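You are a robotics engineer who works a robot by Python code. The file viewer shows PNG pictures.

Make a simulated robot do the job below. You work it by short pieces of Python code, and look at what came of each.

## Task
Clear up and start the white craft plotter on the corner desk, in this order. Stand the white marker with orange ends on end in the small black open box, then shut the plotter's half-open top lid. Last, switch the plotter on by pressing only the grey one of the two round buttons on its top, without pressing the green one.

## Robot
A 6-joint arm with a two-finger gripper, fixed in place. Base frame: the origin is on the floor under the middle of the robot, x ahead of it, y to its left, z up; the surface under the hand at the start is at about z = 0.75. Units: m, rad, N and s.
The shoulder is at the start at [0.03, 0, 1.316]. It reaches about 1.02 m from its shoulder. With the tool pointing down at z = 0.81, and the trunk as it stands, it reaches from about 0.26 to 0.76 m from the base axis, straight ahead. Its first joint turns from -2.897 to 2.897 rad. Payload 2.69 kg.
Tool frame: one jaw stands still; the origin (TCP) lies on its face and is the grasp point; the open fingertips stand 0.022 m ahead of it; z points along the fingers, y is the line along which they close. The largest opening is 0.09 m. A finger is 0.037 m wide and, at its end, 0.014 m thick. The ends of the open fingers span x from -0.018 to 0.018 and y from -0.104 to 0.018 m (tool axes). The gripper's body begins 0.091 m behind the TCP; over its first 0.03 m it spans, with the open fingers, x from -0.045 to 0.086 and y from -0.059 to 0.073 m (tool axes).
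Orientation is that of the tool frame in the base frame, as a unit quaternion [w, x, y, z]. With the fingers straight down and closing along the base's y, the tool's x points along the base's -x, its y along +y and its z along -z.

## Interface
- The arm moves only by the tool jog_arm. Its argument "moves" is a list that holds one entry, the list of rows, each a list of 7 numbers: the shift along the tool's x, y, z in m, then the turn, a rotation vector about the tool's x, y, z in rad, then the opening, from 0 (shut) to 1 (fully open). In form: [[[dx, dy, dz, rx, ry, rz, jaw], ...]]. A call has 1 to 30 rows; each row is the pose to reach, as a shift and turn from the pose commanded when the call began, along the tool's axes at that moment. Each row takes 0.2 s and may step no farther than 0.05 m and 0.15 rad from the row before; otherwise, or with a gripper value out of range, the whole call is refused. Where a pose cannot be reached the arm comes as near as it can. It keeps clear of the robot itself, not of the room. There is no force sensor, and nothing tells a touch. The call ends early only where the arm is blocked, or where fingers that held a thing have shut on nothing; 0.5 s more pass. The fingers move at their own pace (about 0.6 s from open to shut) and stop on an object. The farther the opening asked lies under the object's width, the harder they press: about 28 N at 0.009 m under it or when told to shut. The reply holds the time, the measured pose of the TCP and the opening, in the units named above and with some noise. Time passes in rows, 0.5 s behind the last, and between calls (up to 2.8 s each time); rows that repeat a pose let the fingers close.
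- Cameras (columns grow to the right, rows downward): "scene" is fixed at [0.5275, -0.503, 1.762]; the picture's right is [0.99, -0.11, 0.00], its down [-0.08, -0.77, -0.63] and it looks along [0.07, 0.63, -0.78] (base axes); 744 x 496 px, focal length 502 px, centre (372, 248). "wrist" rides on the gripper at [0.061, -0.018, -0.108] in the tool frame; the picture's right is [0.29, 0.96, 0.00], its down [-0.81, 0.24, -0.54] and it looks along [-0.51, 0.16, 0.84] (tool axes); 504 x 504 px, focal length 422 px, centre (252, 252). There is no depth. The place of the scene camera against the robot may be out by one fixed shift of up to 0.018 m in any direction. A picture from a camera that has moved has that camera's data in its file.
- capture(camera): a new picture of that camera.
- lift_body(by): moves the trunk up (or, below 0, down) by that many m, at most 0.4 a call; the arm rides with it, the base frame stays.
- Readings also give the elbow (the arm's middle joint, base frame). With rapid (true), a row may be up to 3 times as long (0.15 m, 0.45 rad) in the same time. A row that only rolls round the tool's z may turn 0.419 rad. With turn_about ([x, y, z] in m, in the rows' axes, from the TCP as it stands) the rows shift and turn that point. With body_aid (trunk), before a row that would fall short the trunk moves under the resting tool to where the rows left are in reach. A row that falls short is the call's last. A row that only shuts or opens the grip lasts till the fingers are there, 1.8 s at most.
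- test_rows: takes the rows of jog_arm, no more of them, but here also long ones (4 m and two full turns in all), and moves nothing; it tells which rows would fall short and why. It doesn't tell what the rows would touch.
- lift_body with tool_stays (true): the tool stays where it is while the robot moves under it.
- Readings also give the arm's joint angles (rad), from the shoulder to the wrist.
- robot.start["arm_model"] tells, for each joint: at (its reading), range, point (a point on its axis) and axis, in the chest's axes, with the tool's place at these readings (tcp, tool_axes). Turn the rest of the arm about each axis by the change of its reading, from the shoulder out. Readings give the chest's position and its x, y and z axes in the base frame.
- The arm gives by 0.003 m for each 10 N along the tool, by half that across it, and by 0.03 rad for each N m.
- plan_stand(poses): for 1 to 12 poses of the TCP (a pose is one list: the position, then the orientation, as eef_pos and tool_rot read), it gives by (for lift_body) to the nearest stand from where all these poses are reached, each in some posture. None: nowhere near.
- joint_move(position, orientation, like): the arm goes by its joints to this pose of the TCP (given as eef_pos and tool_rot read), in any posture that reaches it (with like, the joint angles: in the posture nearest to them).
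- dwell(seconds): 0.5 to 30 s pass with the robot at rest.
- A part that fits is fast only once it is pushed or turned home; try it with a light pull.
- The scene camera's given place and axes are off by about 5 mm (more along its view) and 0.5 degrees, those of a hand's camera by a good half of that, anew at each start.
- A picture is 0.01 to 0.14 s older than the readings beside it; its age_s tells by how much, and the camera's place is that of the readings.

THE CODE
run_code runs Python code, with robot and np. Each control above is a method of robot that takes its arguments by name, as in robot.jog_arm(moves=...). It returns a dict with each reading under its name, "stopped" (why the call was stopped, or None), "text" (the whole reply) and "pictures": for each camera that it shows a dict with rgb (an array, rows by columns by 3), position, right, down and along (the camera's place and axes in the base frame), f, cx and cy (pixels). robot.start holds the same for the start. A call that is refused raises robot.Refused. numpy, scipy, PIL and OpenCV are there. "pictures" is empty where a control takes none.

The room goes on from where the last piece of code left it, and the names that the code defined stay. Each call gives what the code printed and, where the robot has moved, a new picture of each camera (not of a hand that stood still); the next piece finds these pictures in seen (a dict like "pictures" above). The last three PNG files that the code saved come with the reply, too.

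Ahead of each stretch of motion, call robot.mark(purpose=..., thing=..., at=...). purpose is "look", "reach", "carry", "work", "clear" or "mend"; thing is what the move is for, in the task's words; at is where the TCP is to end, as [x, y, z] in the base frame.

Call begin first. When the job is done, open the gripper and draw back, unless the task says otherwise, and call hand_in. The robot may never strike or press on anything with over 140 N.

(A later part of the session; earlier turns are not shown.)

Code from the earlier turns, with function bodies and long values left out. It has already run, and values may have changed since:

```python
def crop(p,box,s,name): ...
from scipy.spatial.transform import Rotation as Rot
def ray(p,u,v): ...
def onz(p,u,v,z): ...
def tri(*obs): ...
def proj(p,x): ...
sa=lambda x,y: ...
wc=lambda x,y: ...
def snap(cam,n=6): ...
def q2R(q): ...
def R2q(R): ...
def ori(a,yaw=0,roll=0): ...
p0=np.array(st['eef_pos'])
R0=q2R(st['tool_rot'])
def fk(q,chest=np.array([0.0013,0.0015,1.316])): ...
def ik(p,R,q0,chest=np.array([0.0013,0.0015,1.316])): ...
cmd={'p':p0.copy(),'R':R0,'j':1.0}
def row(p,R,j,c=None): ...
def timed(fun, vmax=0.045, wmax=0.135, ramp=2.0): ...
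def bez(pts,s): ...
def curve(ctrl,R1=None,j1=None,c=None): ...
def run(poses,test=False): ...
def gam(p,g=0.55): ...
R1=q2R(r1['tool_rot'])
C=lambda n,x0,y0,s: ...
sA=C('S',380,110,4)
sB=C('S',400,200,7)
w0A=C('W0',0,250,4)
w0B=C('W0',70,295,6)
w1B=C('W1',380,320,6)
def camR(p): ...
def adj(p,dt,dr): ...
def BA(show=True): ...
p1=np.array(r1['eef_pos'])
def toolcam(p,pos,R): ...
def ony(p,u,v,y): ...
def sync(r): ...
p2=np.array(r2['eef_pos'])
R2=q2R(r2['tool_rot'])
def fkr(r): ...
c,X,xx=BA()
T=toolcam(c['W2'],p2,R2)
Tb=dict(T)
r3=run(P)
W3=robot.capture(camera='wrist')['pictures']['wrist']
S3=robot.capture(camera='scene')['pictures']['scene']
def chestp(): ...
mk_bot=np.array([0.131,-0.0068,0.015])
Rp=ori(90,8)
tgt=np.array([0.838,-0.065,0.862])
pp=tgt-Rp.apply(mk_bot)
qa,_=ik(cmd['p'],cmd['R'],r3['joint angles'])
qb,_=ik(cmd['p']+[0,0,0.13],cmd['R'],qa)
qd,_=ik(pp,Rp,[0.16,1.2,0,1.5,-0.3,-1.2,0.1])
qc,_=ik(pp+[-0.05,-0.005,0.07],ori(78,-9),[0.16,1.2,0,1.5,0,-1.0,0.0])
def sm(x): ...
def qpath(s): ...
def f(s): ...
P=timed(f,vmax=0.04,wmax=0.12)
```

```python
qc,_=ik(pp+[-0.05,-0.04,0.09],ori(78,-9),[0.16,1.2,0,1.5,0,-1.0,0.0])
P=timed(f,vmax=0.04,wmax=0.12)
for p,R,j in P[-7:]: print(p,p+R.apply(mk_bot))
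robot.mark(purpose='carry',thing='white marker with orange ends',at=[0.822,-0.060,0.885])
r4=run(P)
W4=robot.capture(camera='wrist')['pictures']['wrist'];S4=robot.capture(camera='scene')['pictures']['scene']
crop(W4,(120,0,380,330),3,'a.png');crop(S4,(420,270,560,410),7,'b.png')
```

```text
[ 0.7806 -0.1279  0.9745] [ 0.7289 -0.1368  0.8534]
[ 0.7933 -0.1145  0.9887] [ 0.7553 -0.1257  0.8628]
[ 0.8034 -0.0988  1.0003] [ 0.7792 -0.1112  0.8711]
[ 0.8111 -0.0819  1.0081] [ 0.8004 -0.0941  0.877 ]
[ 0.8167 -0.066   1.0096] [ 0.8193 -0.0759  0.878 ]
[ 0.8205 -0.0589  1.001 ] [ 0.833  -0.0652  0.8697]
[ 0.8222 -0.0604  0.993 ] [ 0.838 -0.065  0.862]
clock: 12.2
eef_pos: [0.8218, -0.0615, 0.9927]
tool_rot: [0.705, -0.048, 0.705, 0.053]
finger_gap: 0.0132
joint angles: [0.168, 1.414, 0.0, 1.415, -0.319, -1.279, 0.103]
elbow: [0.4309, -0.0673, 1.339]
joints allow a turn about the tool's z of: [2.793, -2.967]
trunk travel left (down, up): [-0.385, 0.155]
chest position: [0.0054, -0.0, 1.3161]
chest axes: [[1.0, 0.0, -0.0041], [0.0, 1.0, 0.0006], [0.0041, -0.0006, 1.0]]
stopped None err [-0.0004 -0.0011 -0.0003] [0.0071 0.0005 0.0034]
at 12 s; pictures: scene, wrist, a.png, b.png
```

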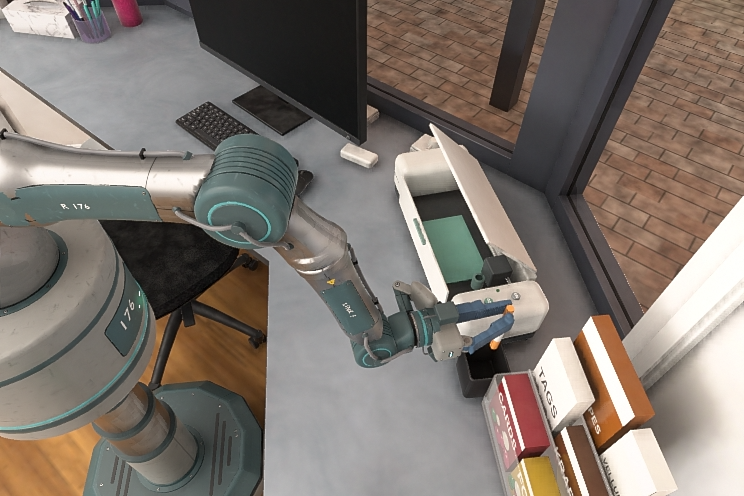

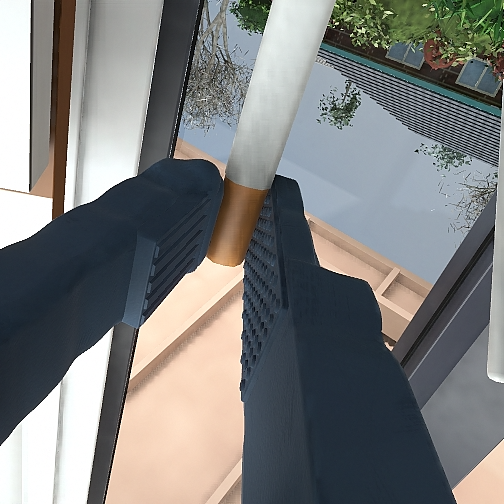

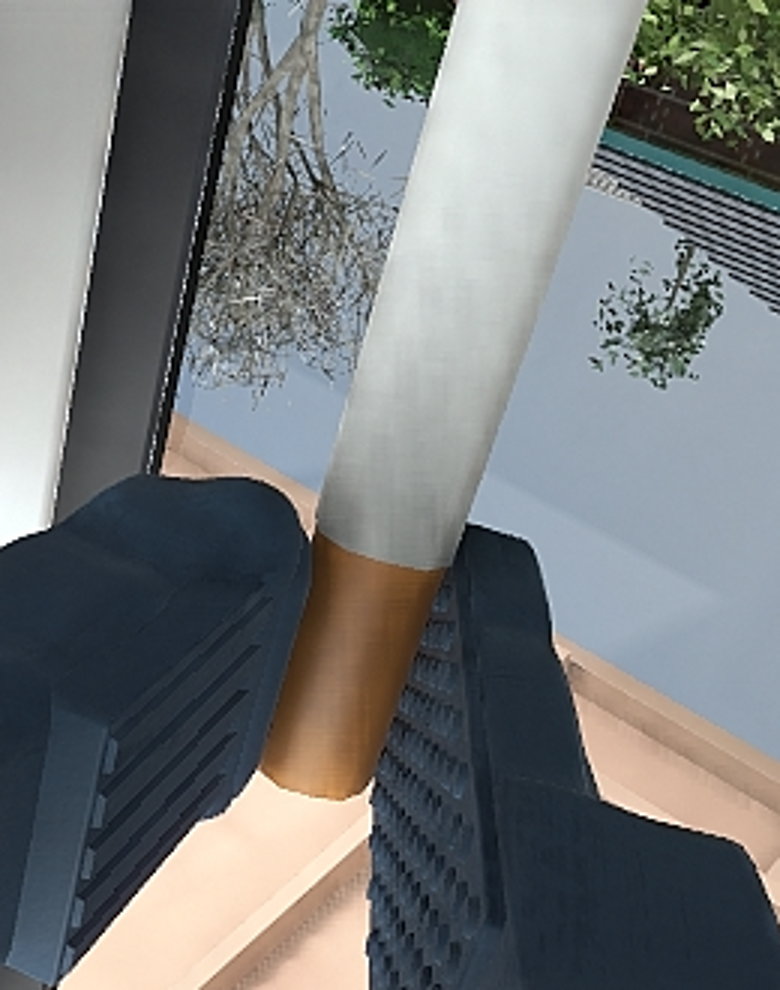

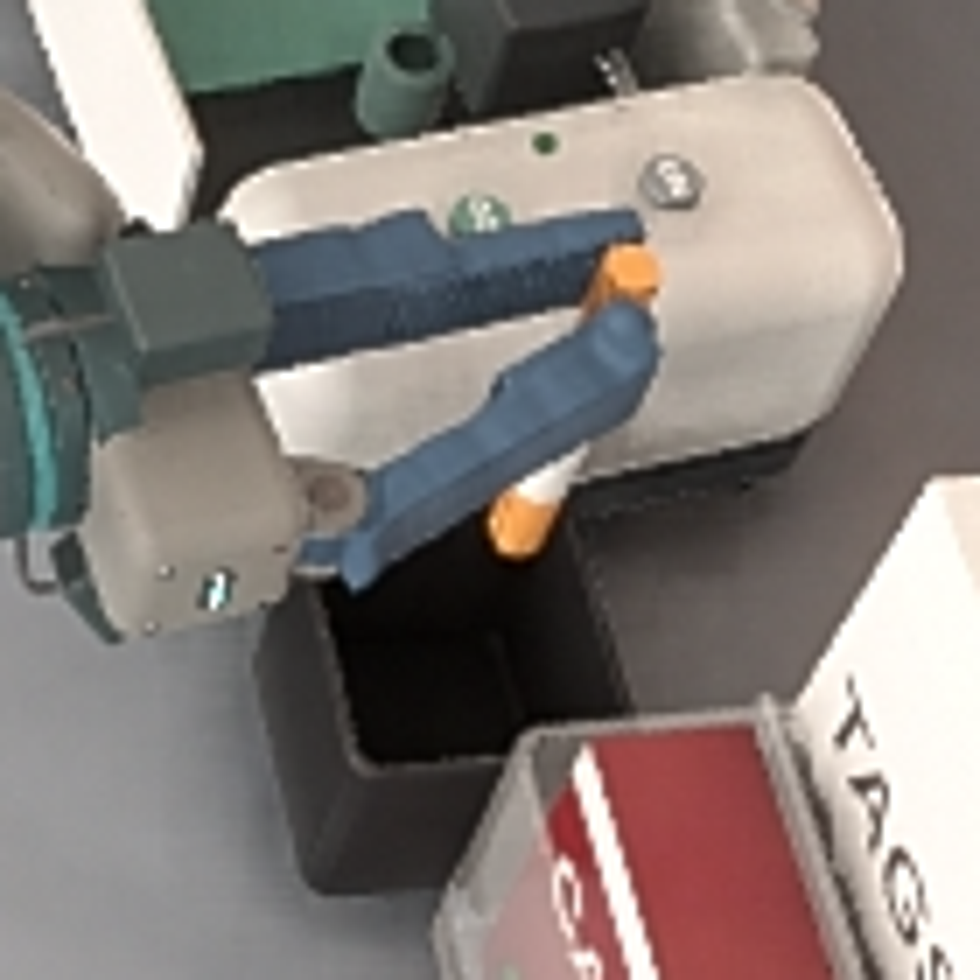

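```python
p4=np.array(r4['eef_pos']);R4=q2R(r4['tool_rot'])
Sc=c['S'];W4c=adj(W4,xx[6:9],xx[9:12])
top=tri((Sc,420+633/7,270+267/7),(W4c,120+316/3,768/3));print('top',top,R4.inv().apply(top[0]-p4))
def plane(p,a,b):
    n=np.cross(ray(p,*a)[1],ray(p,*b)[1]);return n/np.linalg.norm(n)
nL=plane(W4c,(120+456/3,0),(120+315/3,528/3));nR=plane(W4c,(120+647/3,0),(120+451/3,568/3))
nW=nL+nR;nW/=np.linalg.norm(nW)
o,d=ray(Sc,420+515/7,270+533/7);bot=o+d*(nW@(W4c['position']-o))/(nW@d)
print('bottom',bot,'len',np.linalg.norm(bot-top[0]),'axis',(top[0]-bot)/np.linalg.norm(bot-top[0]))
print('bottom by z',onz(Sc,420+515/7,270+533/7,top[0][2]-0.1465))
nS=plane(Sc,(420+633/7,270+267/7),(420+515/7,270+533/7));a=np.cross(nS,nW);print('axis planes',a/a[2])
a=np.cross(nL,nR);print('axis edges',a/a[2])
for t in (mk_bot,mk_bot-[0.1465,0,0]): print((proj(Sc,p4+R4.apply(t))-[420,270])*7)
# box inner floor corner and inner rim
for z in (0.752,0.756,0.76): print('floor corner',onz(Sc,440+512/10,320+402/10,z))
print('rim',[onz(Sc,440+u/10,320+v/10,0.837) for u,v in [(655,400),(420,222),(272,410),(430,588)]])
crop(S4,(340,260,500,400),7,'b.png')
```

```text
top (array([ 0.8369, -0.0643,  1.0092]), [0.0012, 0.0012]) [-0.0165 -0.0048  0.0145]
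bottom [ 0.8367 -0.0634  0.8642] len 0.14497271711272278 axis [ 0.0014 -0.006   1.    ]
bottom by z [ 0.8372 -0.0626  0.8627]
axis planes [0.0188 0.0064 1.    ]
axis edges [0.0721 0.02   1.    ]
[517.9478 542.4968]
[634.3732 271.1987]
floor corner [ 0.86   -0.0407  0.752 ]
floor corner [ 0.8587 -0.0426  0.756 ]
floor corner [ 0.8574 -0.0444  0.76  ]
rim [array([ 0.8617, -0.0827,  0.837 ]), array([ 0.8242, -0.0386,  0.837 ]), array([ 0.7843, -0.077 ,  0.837 ]), array([ 0.8067, -0.1175,  0.837 ])]
at 12 s; pictures: b.png
```

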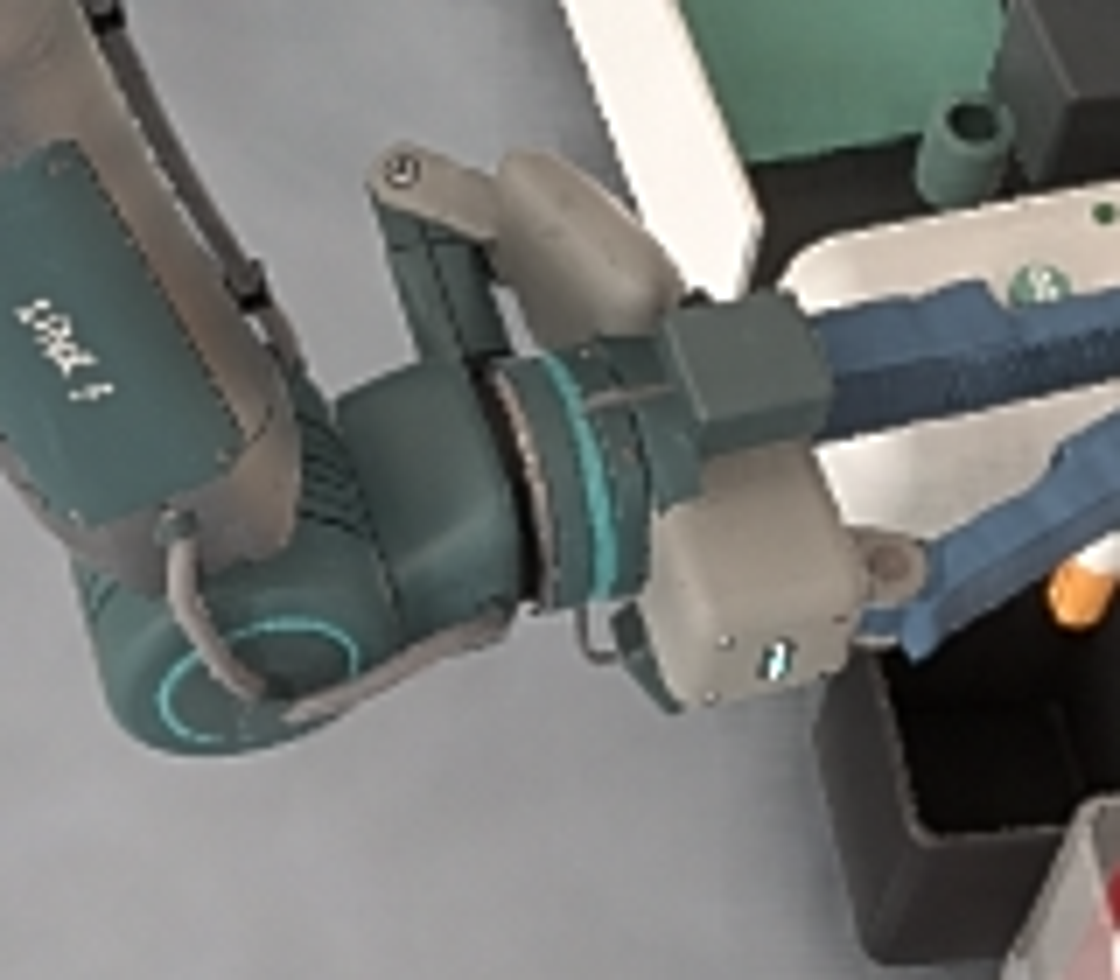

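```python
Rv=Rot.from_rotvec([-0.006,0,0])*cmd['R']
pl=cmd['p']+[0.001,0,-0.1085]
P=timed(curve([pl+[0,0,0.005]],Rv),vmax=0.024,ramp=2.5)
P+=[(pl+[0,0,0.002],Rv,0.0),(pl,Rv,0.0)]
r5=run(P)
W5=robot.capture(camera='wrist')['pictures']['wrist'];S5=robot.capture(camera='scene')['pictures']['scene']
crop(W5,(120,0,380,330),3,'a.png');crop(S5,(420,270,560,410),7,'b.png')
p5=np.array(r5['eef_pos']);R5=q2R(r5['tool_rot'])
for t in (mk_bot,mk_bot-[0.1465,0,0]): print((proj(Sc,p5+R5.apply(t))-[420,270])*7)
print(fkr(r5)-fkr(r4))
```

```text
clock: 14.4
eef_pos: [0.823, -0.0604, 0.8847]
tool_rot: [0.708, -0.05, 0.702, 0.048]
finger_gap: 0.0132
joint angles: [0.168, 1.698, 0.0, 1.098, -0.323, -1.253, 0.103]
elbow: [0.4219, -0.065, 1.2228]
joints allow a turn about the tool's z of: [2.793, -2.967]
trunk travel left (down, up): [-0.385, 0.155]
chest position: [0.0051, -0.0, 1.3161]
chest axes: [[1.0, 0.0, -0.0039], [0.0, 1.0, 0.0005], [0.0039, -0.0005, 1.0]]
stopped None err [-0.0002 -0.      0.0002] [ 0.0038 -0.0087 -0.0008]
[456.4358 707.6357]
[549.4783 475.3925]
[ 0.0012  0.0003 -0.1083]
at 14 s; pictures: scene, wrist, a.png, b.png
```

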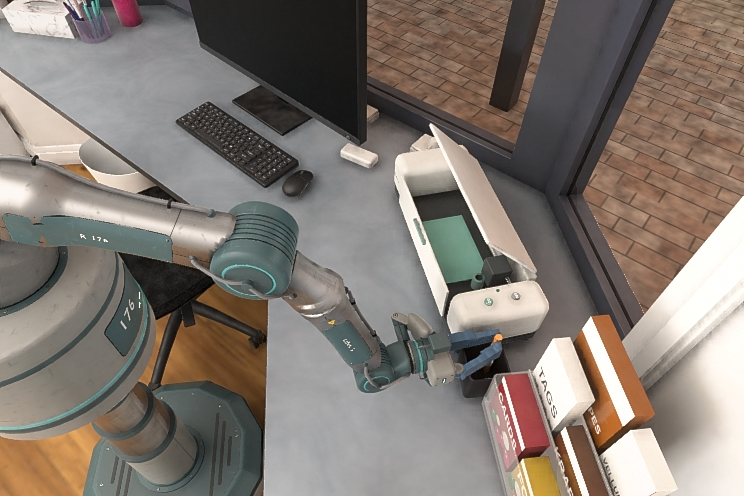

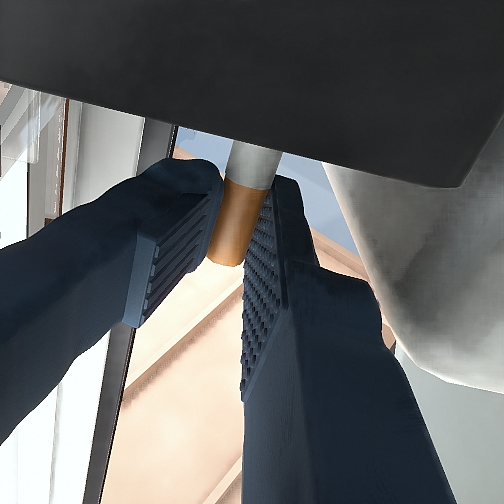

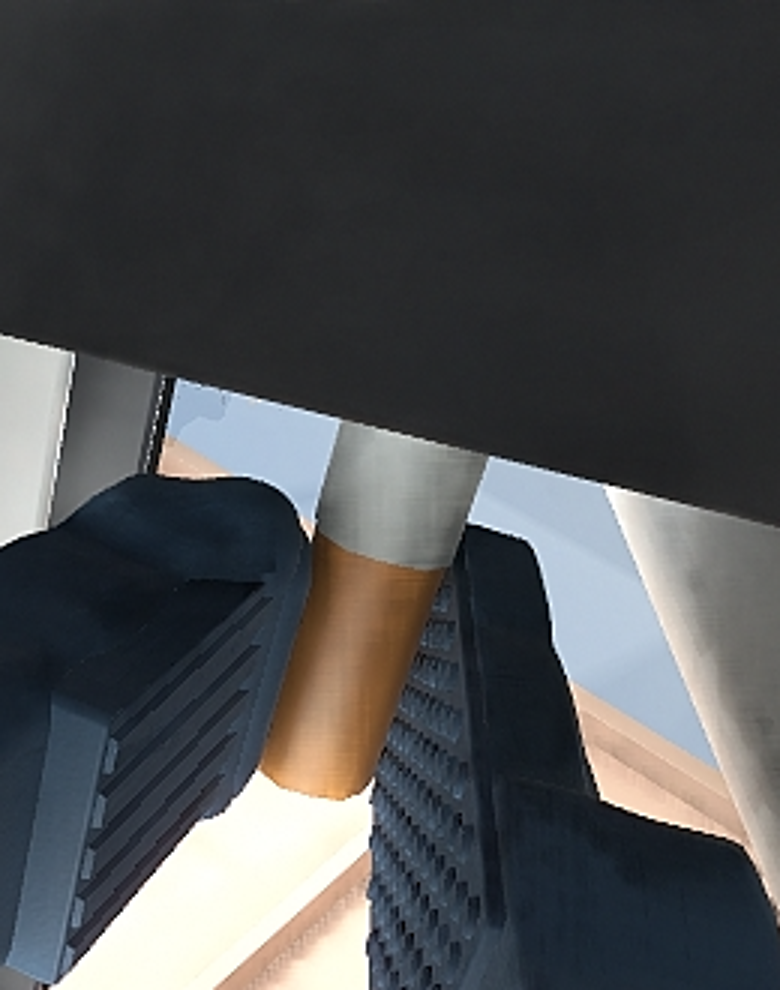

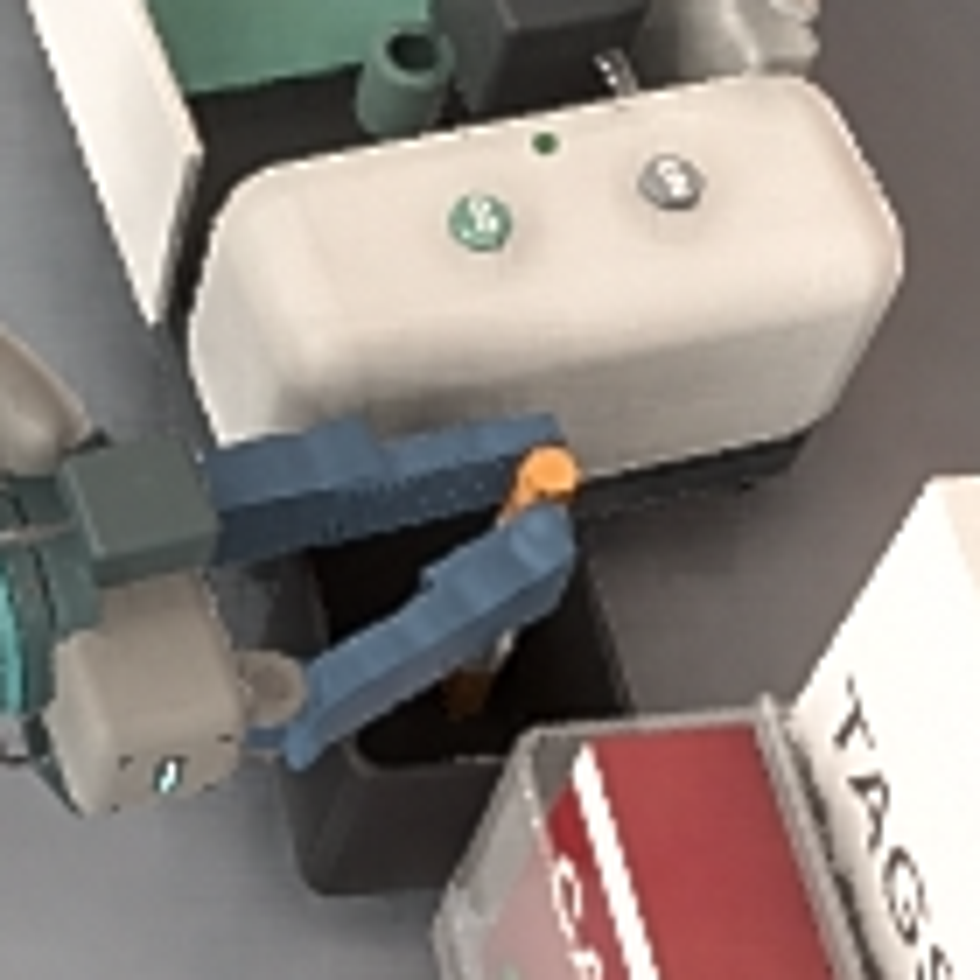

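```python
pd=cmd['p']+[0,0,-0.002];Rv=cmd['R']
r6=run([(pd,Rv,0.0),(pd,Rv,0.33)])
robot.mark(purpose='clear',thing='white marker with orange ends',at=[0.79,-0.06,0.90])
P=[(pd+Rv.apply(t),Rv,0.33) for t in ([0,0.002,0],[-0.001,0.005,-0.003],[-0.006,0.006,-0.014],[-0.015,0.006,-0.026],[-0.02,0.006,-0.031])]
r7=run(P)
W7=robot.capture(camera='wrist')['pictures']['wrist'];S7=robot.capture(camera='scene')['pictures']['scene']
crop(gam(S7,0.75),(420,270,560,410),7,'b.png')
```

```text
clock: 15.5
eef_pos: [0.8233, -0.0614, 0.8828]
tool_rot: [0.705, -0.05, 0.706, 0.05]
finger_gap: 0.0299
joint angles: [0.168, 1.7, 0.0, 1.094, -0.323, -1.244, 0.108]
elbow: [0.4219, -0.065, 1.2228]
joints allow a turn about the tool's z of: [2.793, -2.967]
trunk travel left (down, up): [-0.385, 0.155]
chest position: [0.0052, -0.0001, 1.3161]
chest axes: [[1.0, 0.0, -0.004], [0.0, 1.0, 0.0006], [0.004, -0.0006, 1.0]]
stopped None err [ 0.0001 -0.001   0.0003] [0.0059 0.0014 0.0019]
clock: 16.8
eef_pos: [0.7891, -0.0581, 0.9027]
tool_rot: [0.705, -0.05, 0.706, 0.05]
finger_gap: 0.0299
joint angles: [0.175, 1.607, 0.0, 1.3, -0.319, -1.351, 0.072]
elbow: [0.4274, -0.0692, 1.2619]
joints allow a turn about the tool's z of: [2.793, -2.967]
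trunk travel left (down, up): [-0.385, 0.155]
chest position: [0.0051, -0.0001, 1.3161]
chest axes: [[1.0, 0.0, -0.0039], [0.0, 1.0, 0.0006], [0.0039, -0.0006, 1.0]]
stopped None err [-0.0026  0.0005  0.0002] [0.0059 0.0014 0.0019]
at 17 s; pictures: scene, wrist, b.png
```

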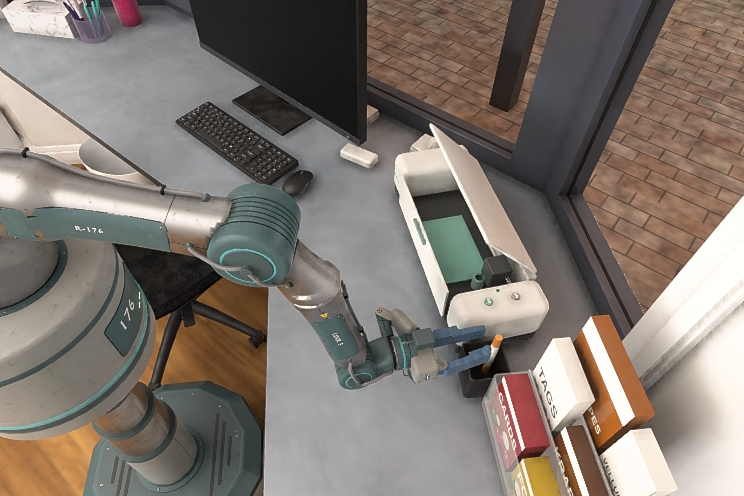

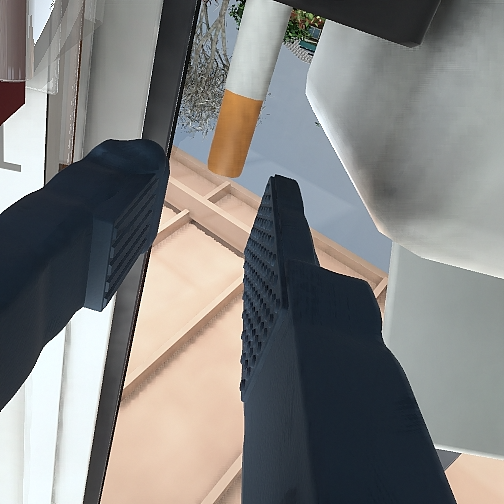

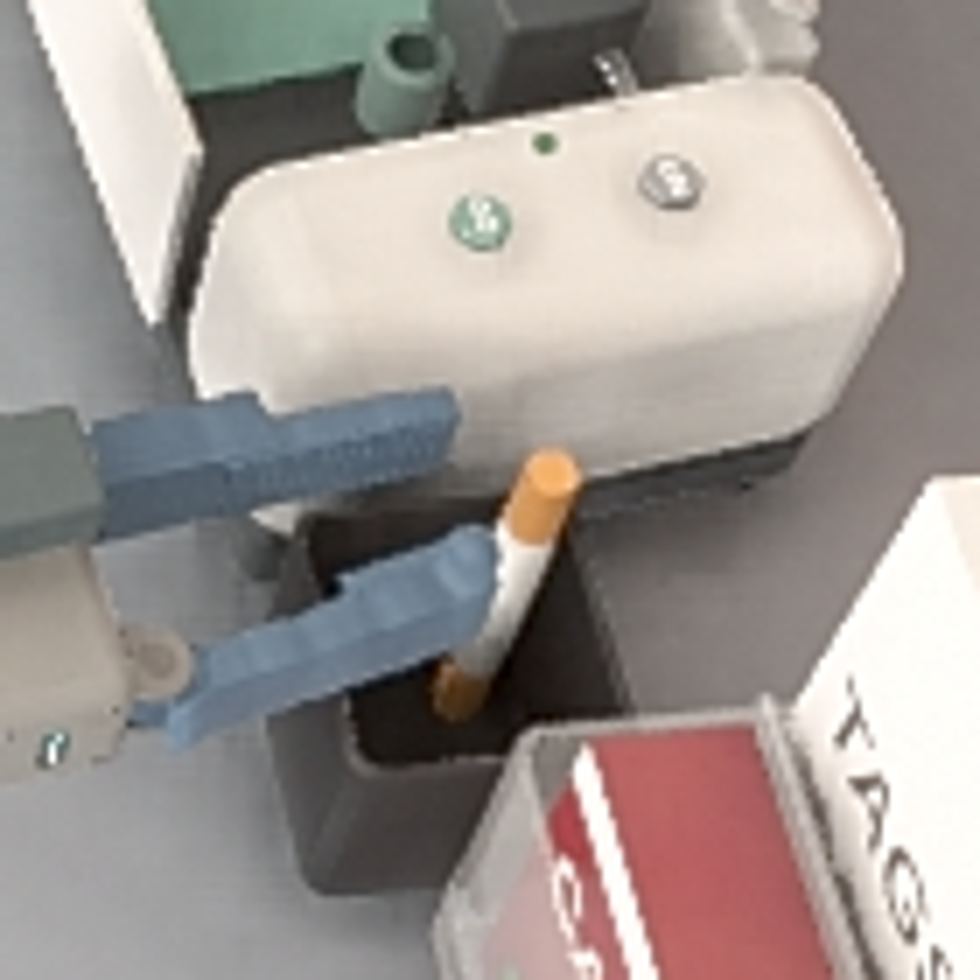

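```python
W7c=adj(W7,xx[6:9],xx[9:12])
o=lambda t:(c[t[0]],t[1],t[2])
print('near tip',tri(o(sB(612,304)),(W4c,493,380),(W7c,385,445)),tri(o(sB(612,304)),(W4c,493,380)))
print('near tip by z',onz(*o(sB(616,303)),1.040))
print('hinge near',tri(o(sB(950,508)),o(w0A(66,600))))
print('hinge far',tri(o(w1B(690,1075)),o(w0B(853,755))))
print('backwall top',tri(o(w1B(690,1058)),o(w0B(872,745))))
print('doortn',X['doortn'],'door far',tri(o(sA(92,265)),o(w0B(930,312))))
crop(W7,(300,200,504,504),3,'a.png');crop(S7,(385,110,560,345),4.5,'b.png')
# monitor's right edge
print('monitor corner',[onz(Sc,364,143,z) for z in (0.82,0.86,0.9)])
```

```text
near tip (array([0.8184, 0.0637, 1.0387]), [0.005, 0.002, 0.0066]) (array([0.8206, 0.0609, 1.0391]), [0.0017, 0.0017])
near tip by z [0.8227 0.0594 1.04  ]
hinge near (array([0.959 , 0.0801, 0.8989]), [0.0011, 0.0011])
hinge far (array([0.9117, 0.4426, 0.8978]), [0.001, 0.001])
backwall top (array([0.9154, 0.4492, 0.8906]), [0.0006, 0.0006])
doortn [0.7662 0.0584 0.8897] door far (array([0.7236, 0.4173, 0.8878]), [0.0008, 0.0008])
monitor corner [array([0.6448, 0.638 , 0.82  ]), array([0.6402, 0.5893, 0.86  ]), array([0.6357, 0.5407, 0.9   ])]
at 17 s; pictures: a.png, b.png
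```

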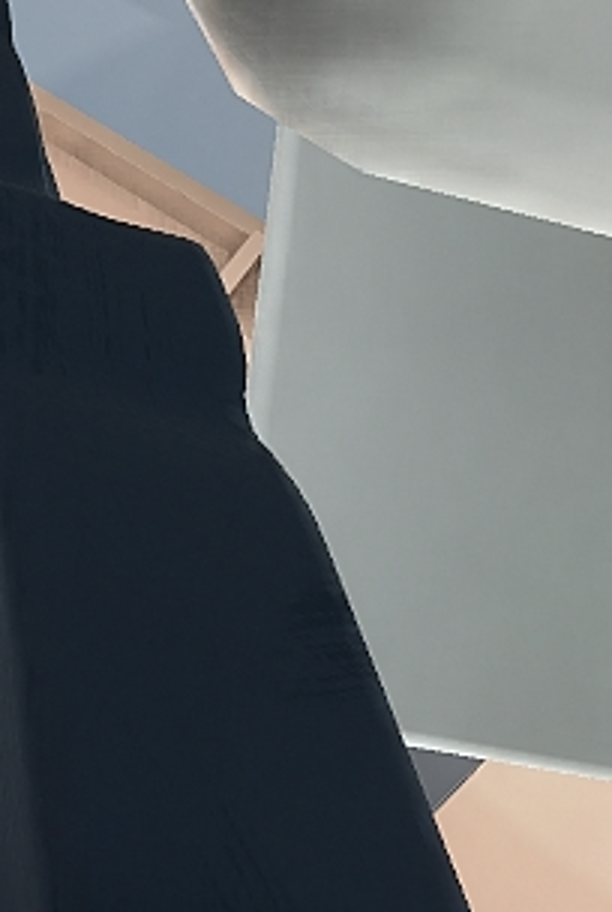

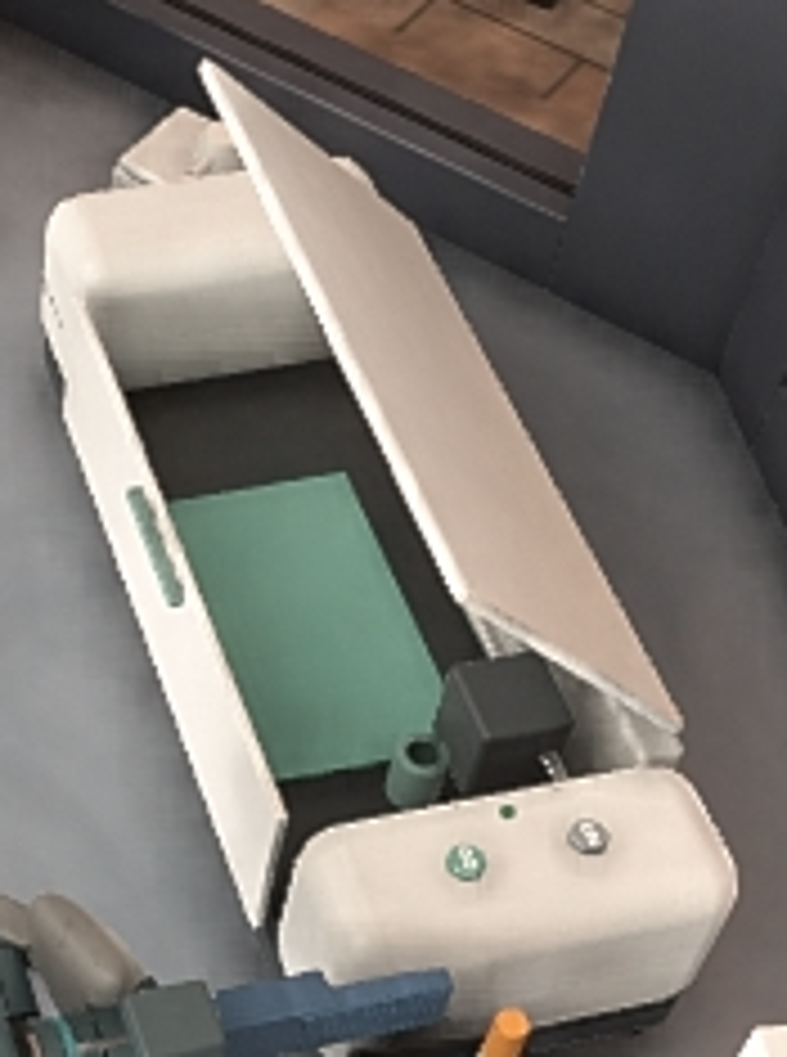

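```python
yw=np.radians(6.7);U=np.array([np.cos(yw),np.sin(yw),0]);V=np.array([-np.sin(yw),np.cos(yw),0]);Z=np.array([0,0,1.])
Hn=np.array([0.959,0.079,0.895]);H=Hn+0.09*V
tip=np.array([0.015,-0.002,0.021])
def lidpose(th,r=0.168,a=None):
    t=np.radians(th);a=20+5*min(th/46,1) if a is None else a
    R=ori(a,10.7);cpt=H+r*(-np.cos(t)*U+np.sin(t)*Z)+0.004*(np.sin(t)*U+np.cos(t)*Z)
    return cpt-R.apply(tip),R,0.0
pe,Re,_=lidpose(53);print(pe)
qa,_=ik(cmd['p'],cmd['R'],r7['joint angles'])
qb,_=ik(cmd['p']+[-0.02,-0.005,0.13],ori(88,4),qa)
qc,_=ik(np.array([0.80,-0.03,1.15]),ori(50,-2.2),[0.04,1.0,0,1.5,0,-0.3,0])
qd,_=ik(pe+[0,0,0.10],ori(27,10.7),[-0.18,1.0,0,0.9,0,0.5,0])
qe,_=ik(pe,Re,qd)
print(qa,qb,qc,qd,qe)
def f(s):
    q=bez([qa,qb,qc,qd,qe],s);k=sm(s/0.45);q[4]=qa[4]*(1-k)+qe[4]*sm((s-0.7)/0.3);q[6]=qa[6]*(1-k)+qe[6]*sm((s-0.7)/0.3)
    a,b,_=fk(q);return a,b,0.33*(1-sm((s-0.15)/0.4))
P=timed(f,vmax=0.04,wmax=0.12)
hand=np.array([[x,y,z] for x in(-0.018,0.018) for y,z in[(-0.045,0.022),(0.012,0.022),(0.02,-0.04),(0.02,-0.09)]]+[[x,y,z] for x in(-0.045,0.086) for y in(-0.059,0.0,0.073) for z in(-0.091,-0.13)]+[[x,0.125,z] for x in(-.03,.03) for z in(-0.13,-0.18)])
t=np.radians(46);lidpts=np.array([Hn+v*V+r*(-np.cos(t)*U+np.sin(t)*Z) for v in np.arange(0,0.37,0.005) for r in np.arange(0,0.205,0.005)])
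from scipy.spatial import cKDTree
kd=cKDTree(lidpts)
for p,R,j in P:
    h=p+R.apply(hand);print(p,R.apply([0,0,1]),round(j,2),'lid',kd.query(h)[0].min().round(3),'marker',np.linalg.norm(h-[0.838,-0.064,0.90],axis=1).min().round(3))
run(P,True)
arc=[lidpose(th) for th in np.linspace(50,0,8)]
run(P+arc,True)
```

```text
[0.8555 0.1598 1.0569]
[ 0.1733  1.6252  0.      1.2663 -0.3225 -1.3307  0.0717] [ 0.158   1.2682  0.      1.6769 -0.2337 -1.3433  0.0442] [ 0.0388  0.811   0.      1.6462  0.0027 -0.187  -0.0038] [-0.1921  1.0631  0.      0.9136 -0.0051  0.6953  0.0083] [-0.1919  1.2188  0.      0.861  -0.0052  0.6271  0.0085]
[ 0.7923 -0.0581  0.9123] [ 0.9903  0.1388 -0.0051] 0.33 lid 0.138 marker 0.034
[ 0.7978 -0.0595  0.9411] [ 0.9922  0.1203 -0.033 ] 0.33 lid 0.126 marker 0.036
[ 0.8113 -0.0654  0.9776] [ 0.9925  0.0653 -0.1037] 0.33 lid 0.117 marker 0.059
[ 0.8268 -0.0691  1.0083] [ 0.9795  0.0018 -0.2014] 0.29 lid 0.1 marker 0.087
[ 0.8403 -0.0644  1.0318] [ 0.9509 -0.0389 -0.307 ] 0.21 lid 0.095 marker 0.11
[ 0.8516 -0.0484  1.0509] [ 0.9085 -0.0461 -0.4154] 0.12 lid 0.091 marker 0.131
[ 0.8602 -0.0225  1.0669] [ 0.8555 -0.0227 -0.5174] 0.04 lid 0.072 marker 0.143
[0.8658 0.0075 1.0808] [ 0.7924  0.0077 -0.61  ] 0.0 lid 0.063 marker 0.159
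[0.8684 0.0398 1.0929] [ 0.7188  0.0348 -0.6943] 0.0 lid 0.055 marker 0.179
[0.8681 0.0743 1.1023] [ 0.6361  0.0572 -0.7695] 0.0 lid 0.059 marker 0.2
[0.8649 0.111  1.1057] [ 0.5458  0.0732 -0.8347] 0.0 lid 0.06 marker 0.222
[0.8593 0.1466 1.0926] [ 0.4561  0.0798 -0.8863] 0.0 lid 0.048 marker 0.235
[0.8562 0.1592 1.0667] [ 0.4198  0.079  -0.9042] 0.0 lid 0.028 marker 0.227
[0.8555 0.1598 1.0569] [ 0.4153  0.0785 -0.9063] 0.0 lid 0.021 marker 0.221
14 every row is in reach
22 every row is in reach
at 17 s; pictures: scene, wrist
```

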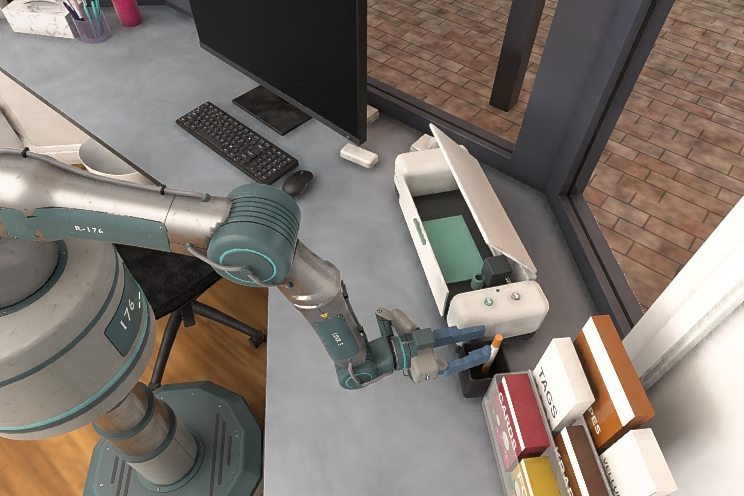

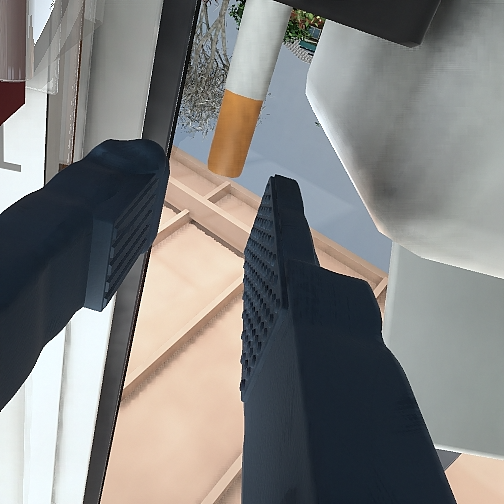

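```python
qb,_=ik(cmd['p']+[-0.04,0.003,0.13],ori(88,4),qa)
P=timed(f,vmax=0.04,wmax=0.12)
print([round(float(kd.query(p+R.apply(hand))[0].min()),3) for p,R,j in P])
robot.mark(purpose='reach',thing="plotter's half-open top lid",at=[float(v) for v in pe])
r8=run(P)
W8=robot.capture(camera='wrist')['pictures']['wrist'];S8=robot.capture(camera='scene')['pictures']['scene']
crop(S8,(385,90,580,400),3.5,'b.png');crop(W8,(0,0,504,504),2,'a.png')
```

```text
[0.138, 0.124, 0.116, 0.103, 0.097, 0.088, 0.069, 0.06, 0.052, 0.058, 0.059, 0.048, 0.028, 0.021]
clock: 21.2
eef_pos: [0.8534, 0.1605, 1.0581]
tool_rot: [0.216, -0.09, 0.972, 0.02]
finger_gap: 0.0001
joint angles: [-0.194, 1.18, 0.0, 0.923, -0.005, 0.597, 0.012]
elbow: [0.4101, 0.0746, 1.4354]
joints allow a turn about the tool's z of: [2.967, -2.967]
trunk travel left (down, up): [-0.385, 0.155]
chest position: [0.0063, 0.0013, 1.3152]
chest axes: [[1.0, 0.0, -0.0044], [0.0, 1.0, -0.0008], [0.0044, 0.0008, 1.0]]
stopped None err [-0.0021  0.0007  0.0012] [ 0.0002 -0.001  -0.0021]
at 21 s; pictures: scene, wrist, b.png, a.png
```

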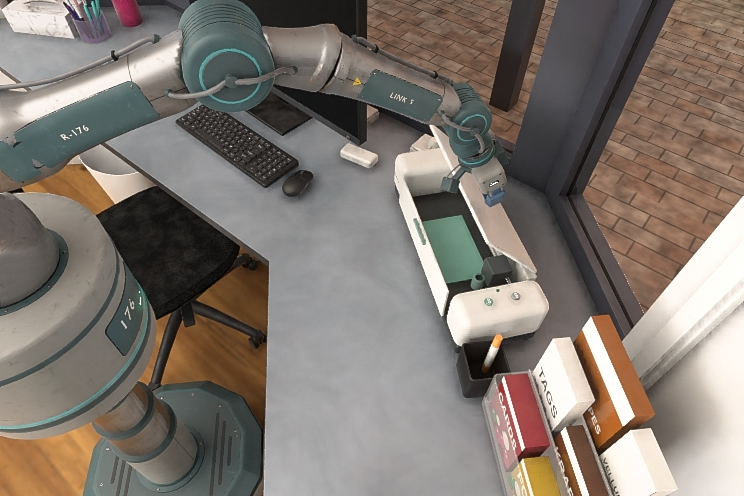

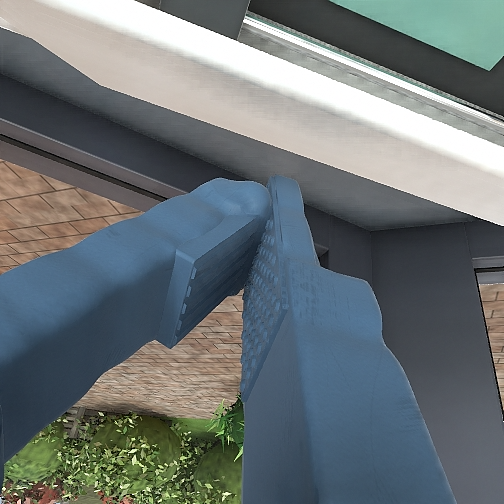

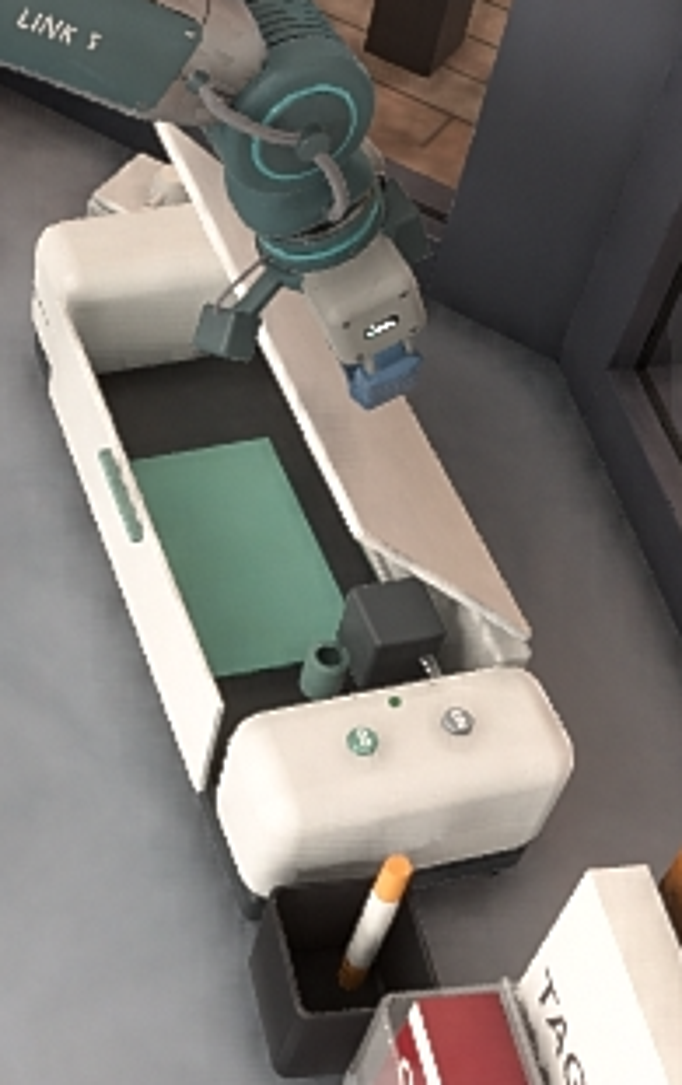

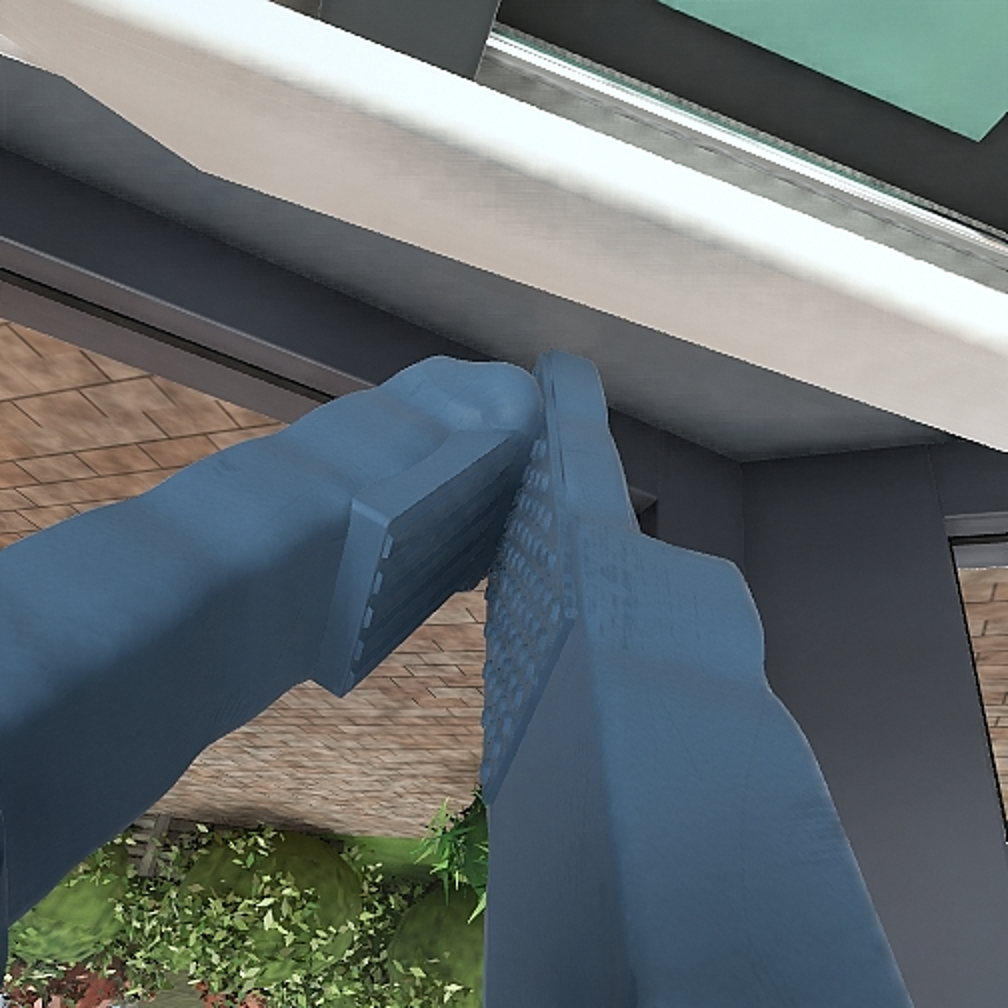

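```python
robot.mark(purpose='work',thing="plotter's half-open top lid",at=[float(v) for v in lidpose(0)[0]])
P=timed(lambda s:lidpose(53*(1-s)),vmax=0.016,ramp=3)
r9=run(P)
W9=robot.capture(camera='wrist')['pictures']['wrist'];S9=robot.capture(camera='scene')['pictures']['scene']
crop(S9,(385,130,580,400),4,'b.png');crop(W9,(0,0,504,504),2,'a.png')
print(fkr(r9)-cmd['p'],fkr(r8)-pe)
```

```text
clock: 24.3
eef_pos: [0.7857, 0.1536, 0.9275]
tool_rot: [0.173, -0.091, 0.981, 0.018]
finger_gap: 0.0001
joint angles: [-0.199, 1.269, 0.0, 1.115, 0.002, 0.405, 0.012]
elbow: [0.4215, 0.0776, 1.3998]
joints allow a turn about the tool's z of: [2.967, -2.967]
trunk travel left (down, up): [-0.385, 0.155]
chest position: [0.0055, 0.0009, 1.3149]
chest axes: [[1.0, 0.0, -0.0036], [0.0, 1.0, -0.0007], [0.0036, 0.0007, 1.0]]
stopped None err [-0.0024  0.0016  0.0036] [ 0.0038  0.0003 -0.0011]
[-0.0038 -0.0007  0.0057] [-0.0032 -0.0001  0.004 ]
at 24 s; pictures: scene, wrist, b.png, a.png
```

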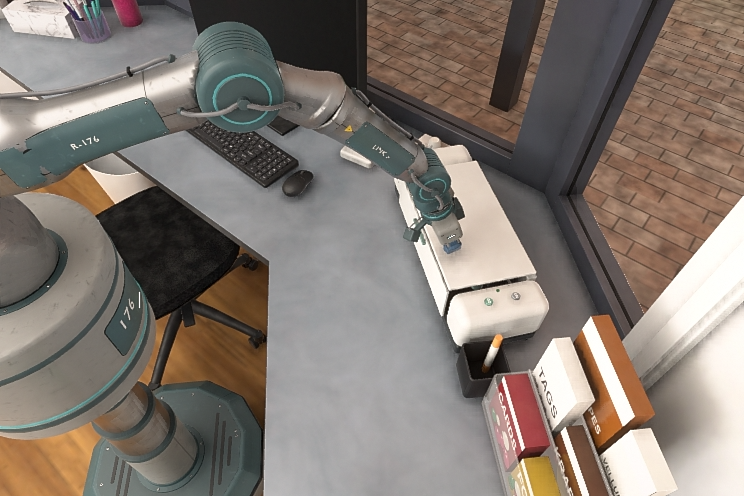

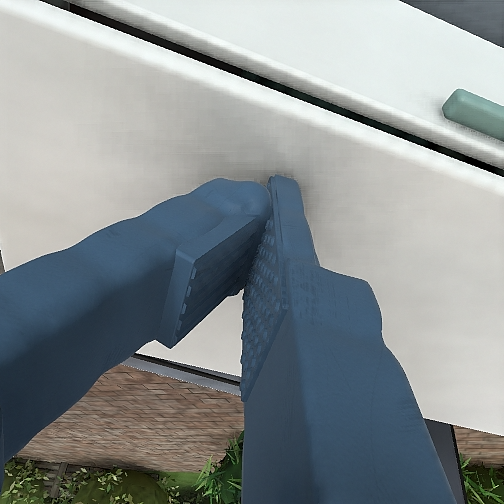

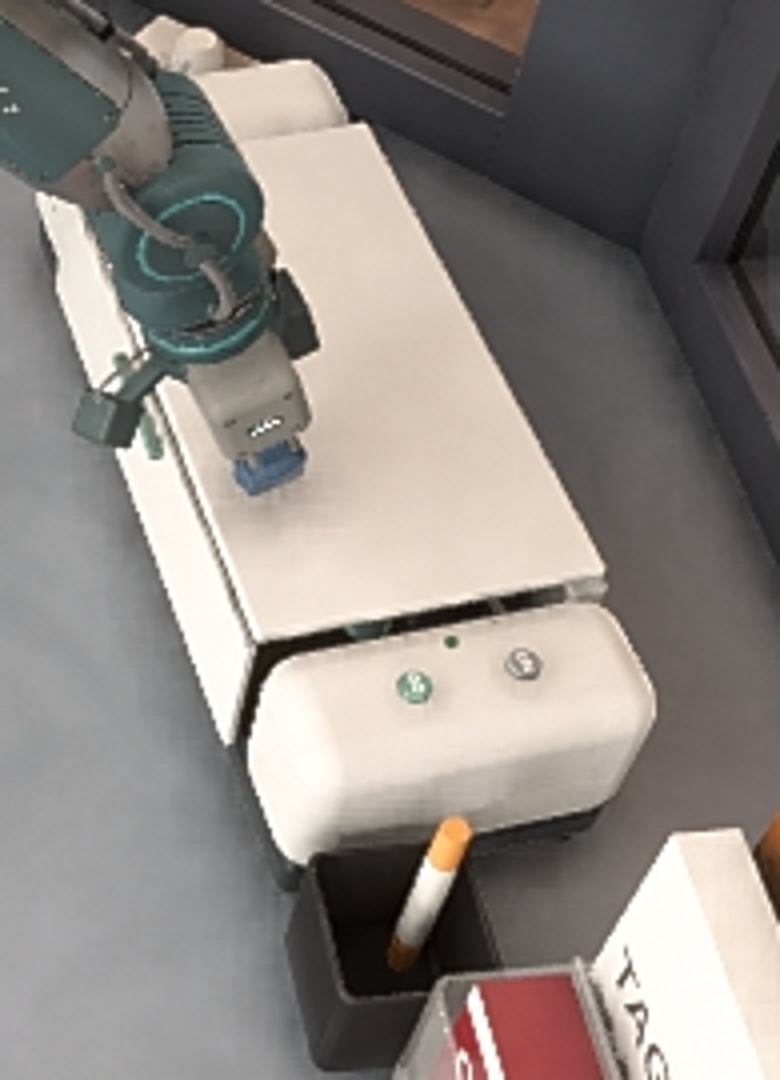

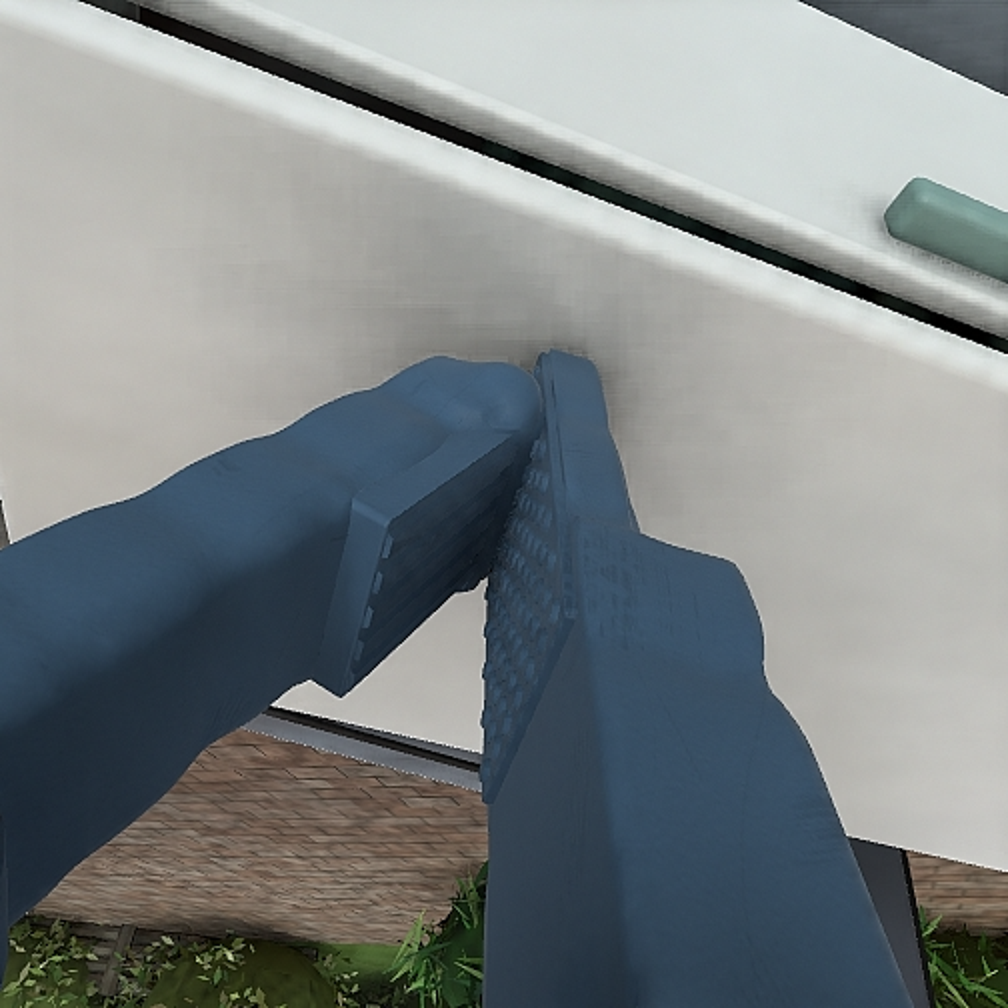

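```python
crop(S9,(435,260,555,320),9,'a.png')
def onplane(p,u,v,n,x0):
    o_,d=ray(p,u,v);return o_+d*(n@(x0-o_))/(n@d)
g=np.asarray(S9['rgb'],float).mean(2)
pts=[]
for u in range(453,522,3):
    v0=int(130+(642+(u-385-258/4)*4*(585-642)/(565-258))/4)
    col=g[v0-4:v0+4,u];hi=col[0];lo=col.min();k=np.argmax(col<(hi+lo)/2)
    vv=v0-4+k-1+(col[k-1]-(hi+lo)/2)/(col[k-1]-col[k])+0.5
    if lo<90: pts.append(onplane(Sc,u+0.5,vv,V,Hn-0.002*V))
pts=np.array(pts);print(np.c_[(pts-Hn)@U,pts[:,2]]);print('deg open',-np.degrees(np.polyfit((pts-Hn)@U,pts[:,2],1)[0]))
a=onplane(*o(sB(812,670)),V,X['grey']);b=onplane(*o(sB(622,709)),V,X['grey']);print('buttons line',np.degrees((b-a)[2]/abs((b-a)@U)))
W9c=adj(W9,xx[6:9],xx[9:12]);print(proj(W9c,X['handn'])*2, proj(adj(W8,xx[6:9],xx[9:12]),X['mat'])*2)
```

```text
[[-0.1847  0.8977]
 [-0.178   0.8968]
 [-0.1714  0.8969]
 [-0.1649  0.8973]
 [-0.1584  0.8979]
 [-0.1518  0.8981]
 [-0.145   0.8971]
 [-0.1387  0.899 ]
 [-0.1319  0.8984]
 [-0.1251  0.8977]
 [-0.1185  0.898 ]
 [-0.1119  0.8983]
 [-0.1051  0.8976]
 [-0.0986  0.8988]
 [-0.0918  0.8985]
 [-0.085   0.898 ]
 [-0.0783  0.8981]
 [-0.0716  0.8986]
 [-0.0651  0.8998]
 [-0.0581  0.8987]
 [-0.0514  0.8989]
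 [-0.0447  0.8994]
 [-0.0379  0.8996]]
deg open -0.8093350768168098
buttons line -1.242834785557916
[899.9055 210.7075] [979.0116 140.055 ]
at 24 s; pictures: a.png
```

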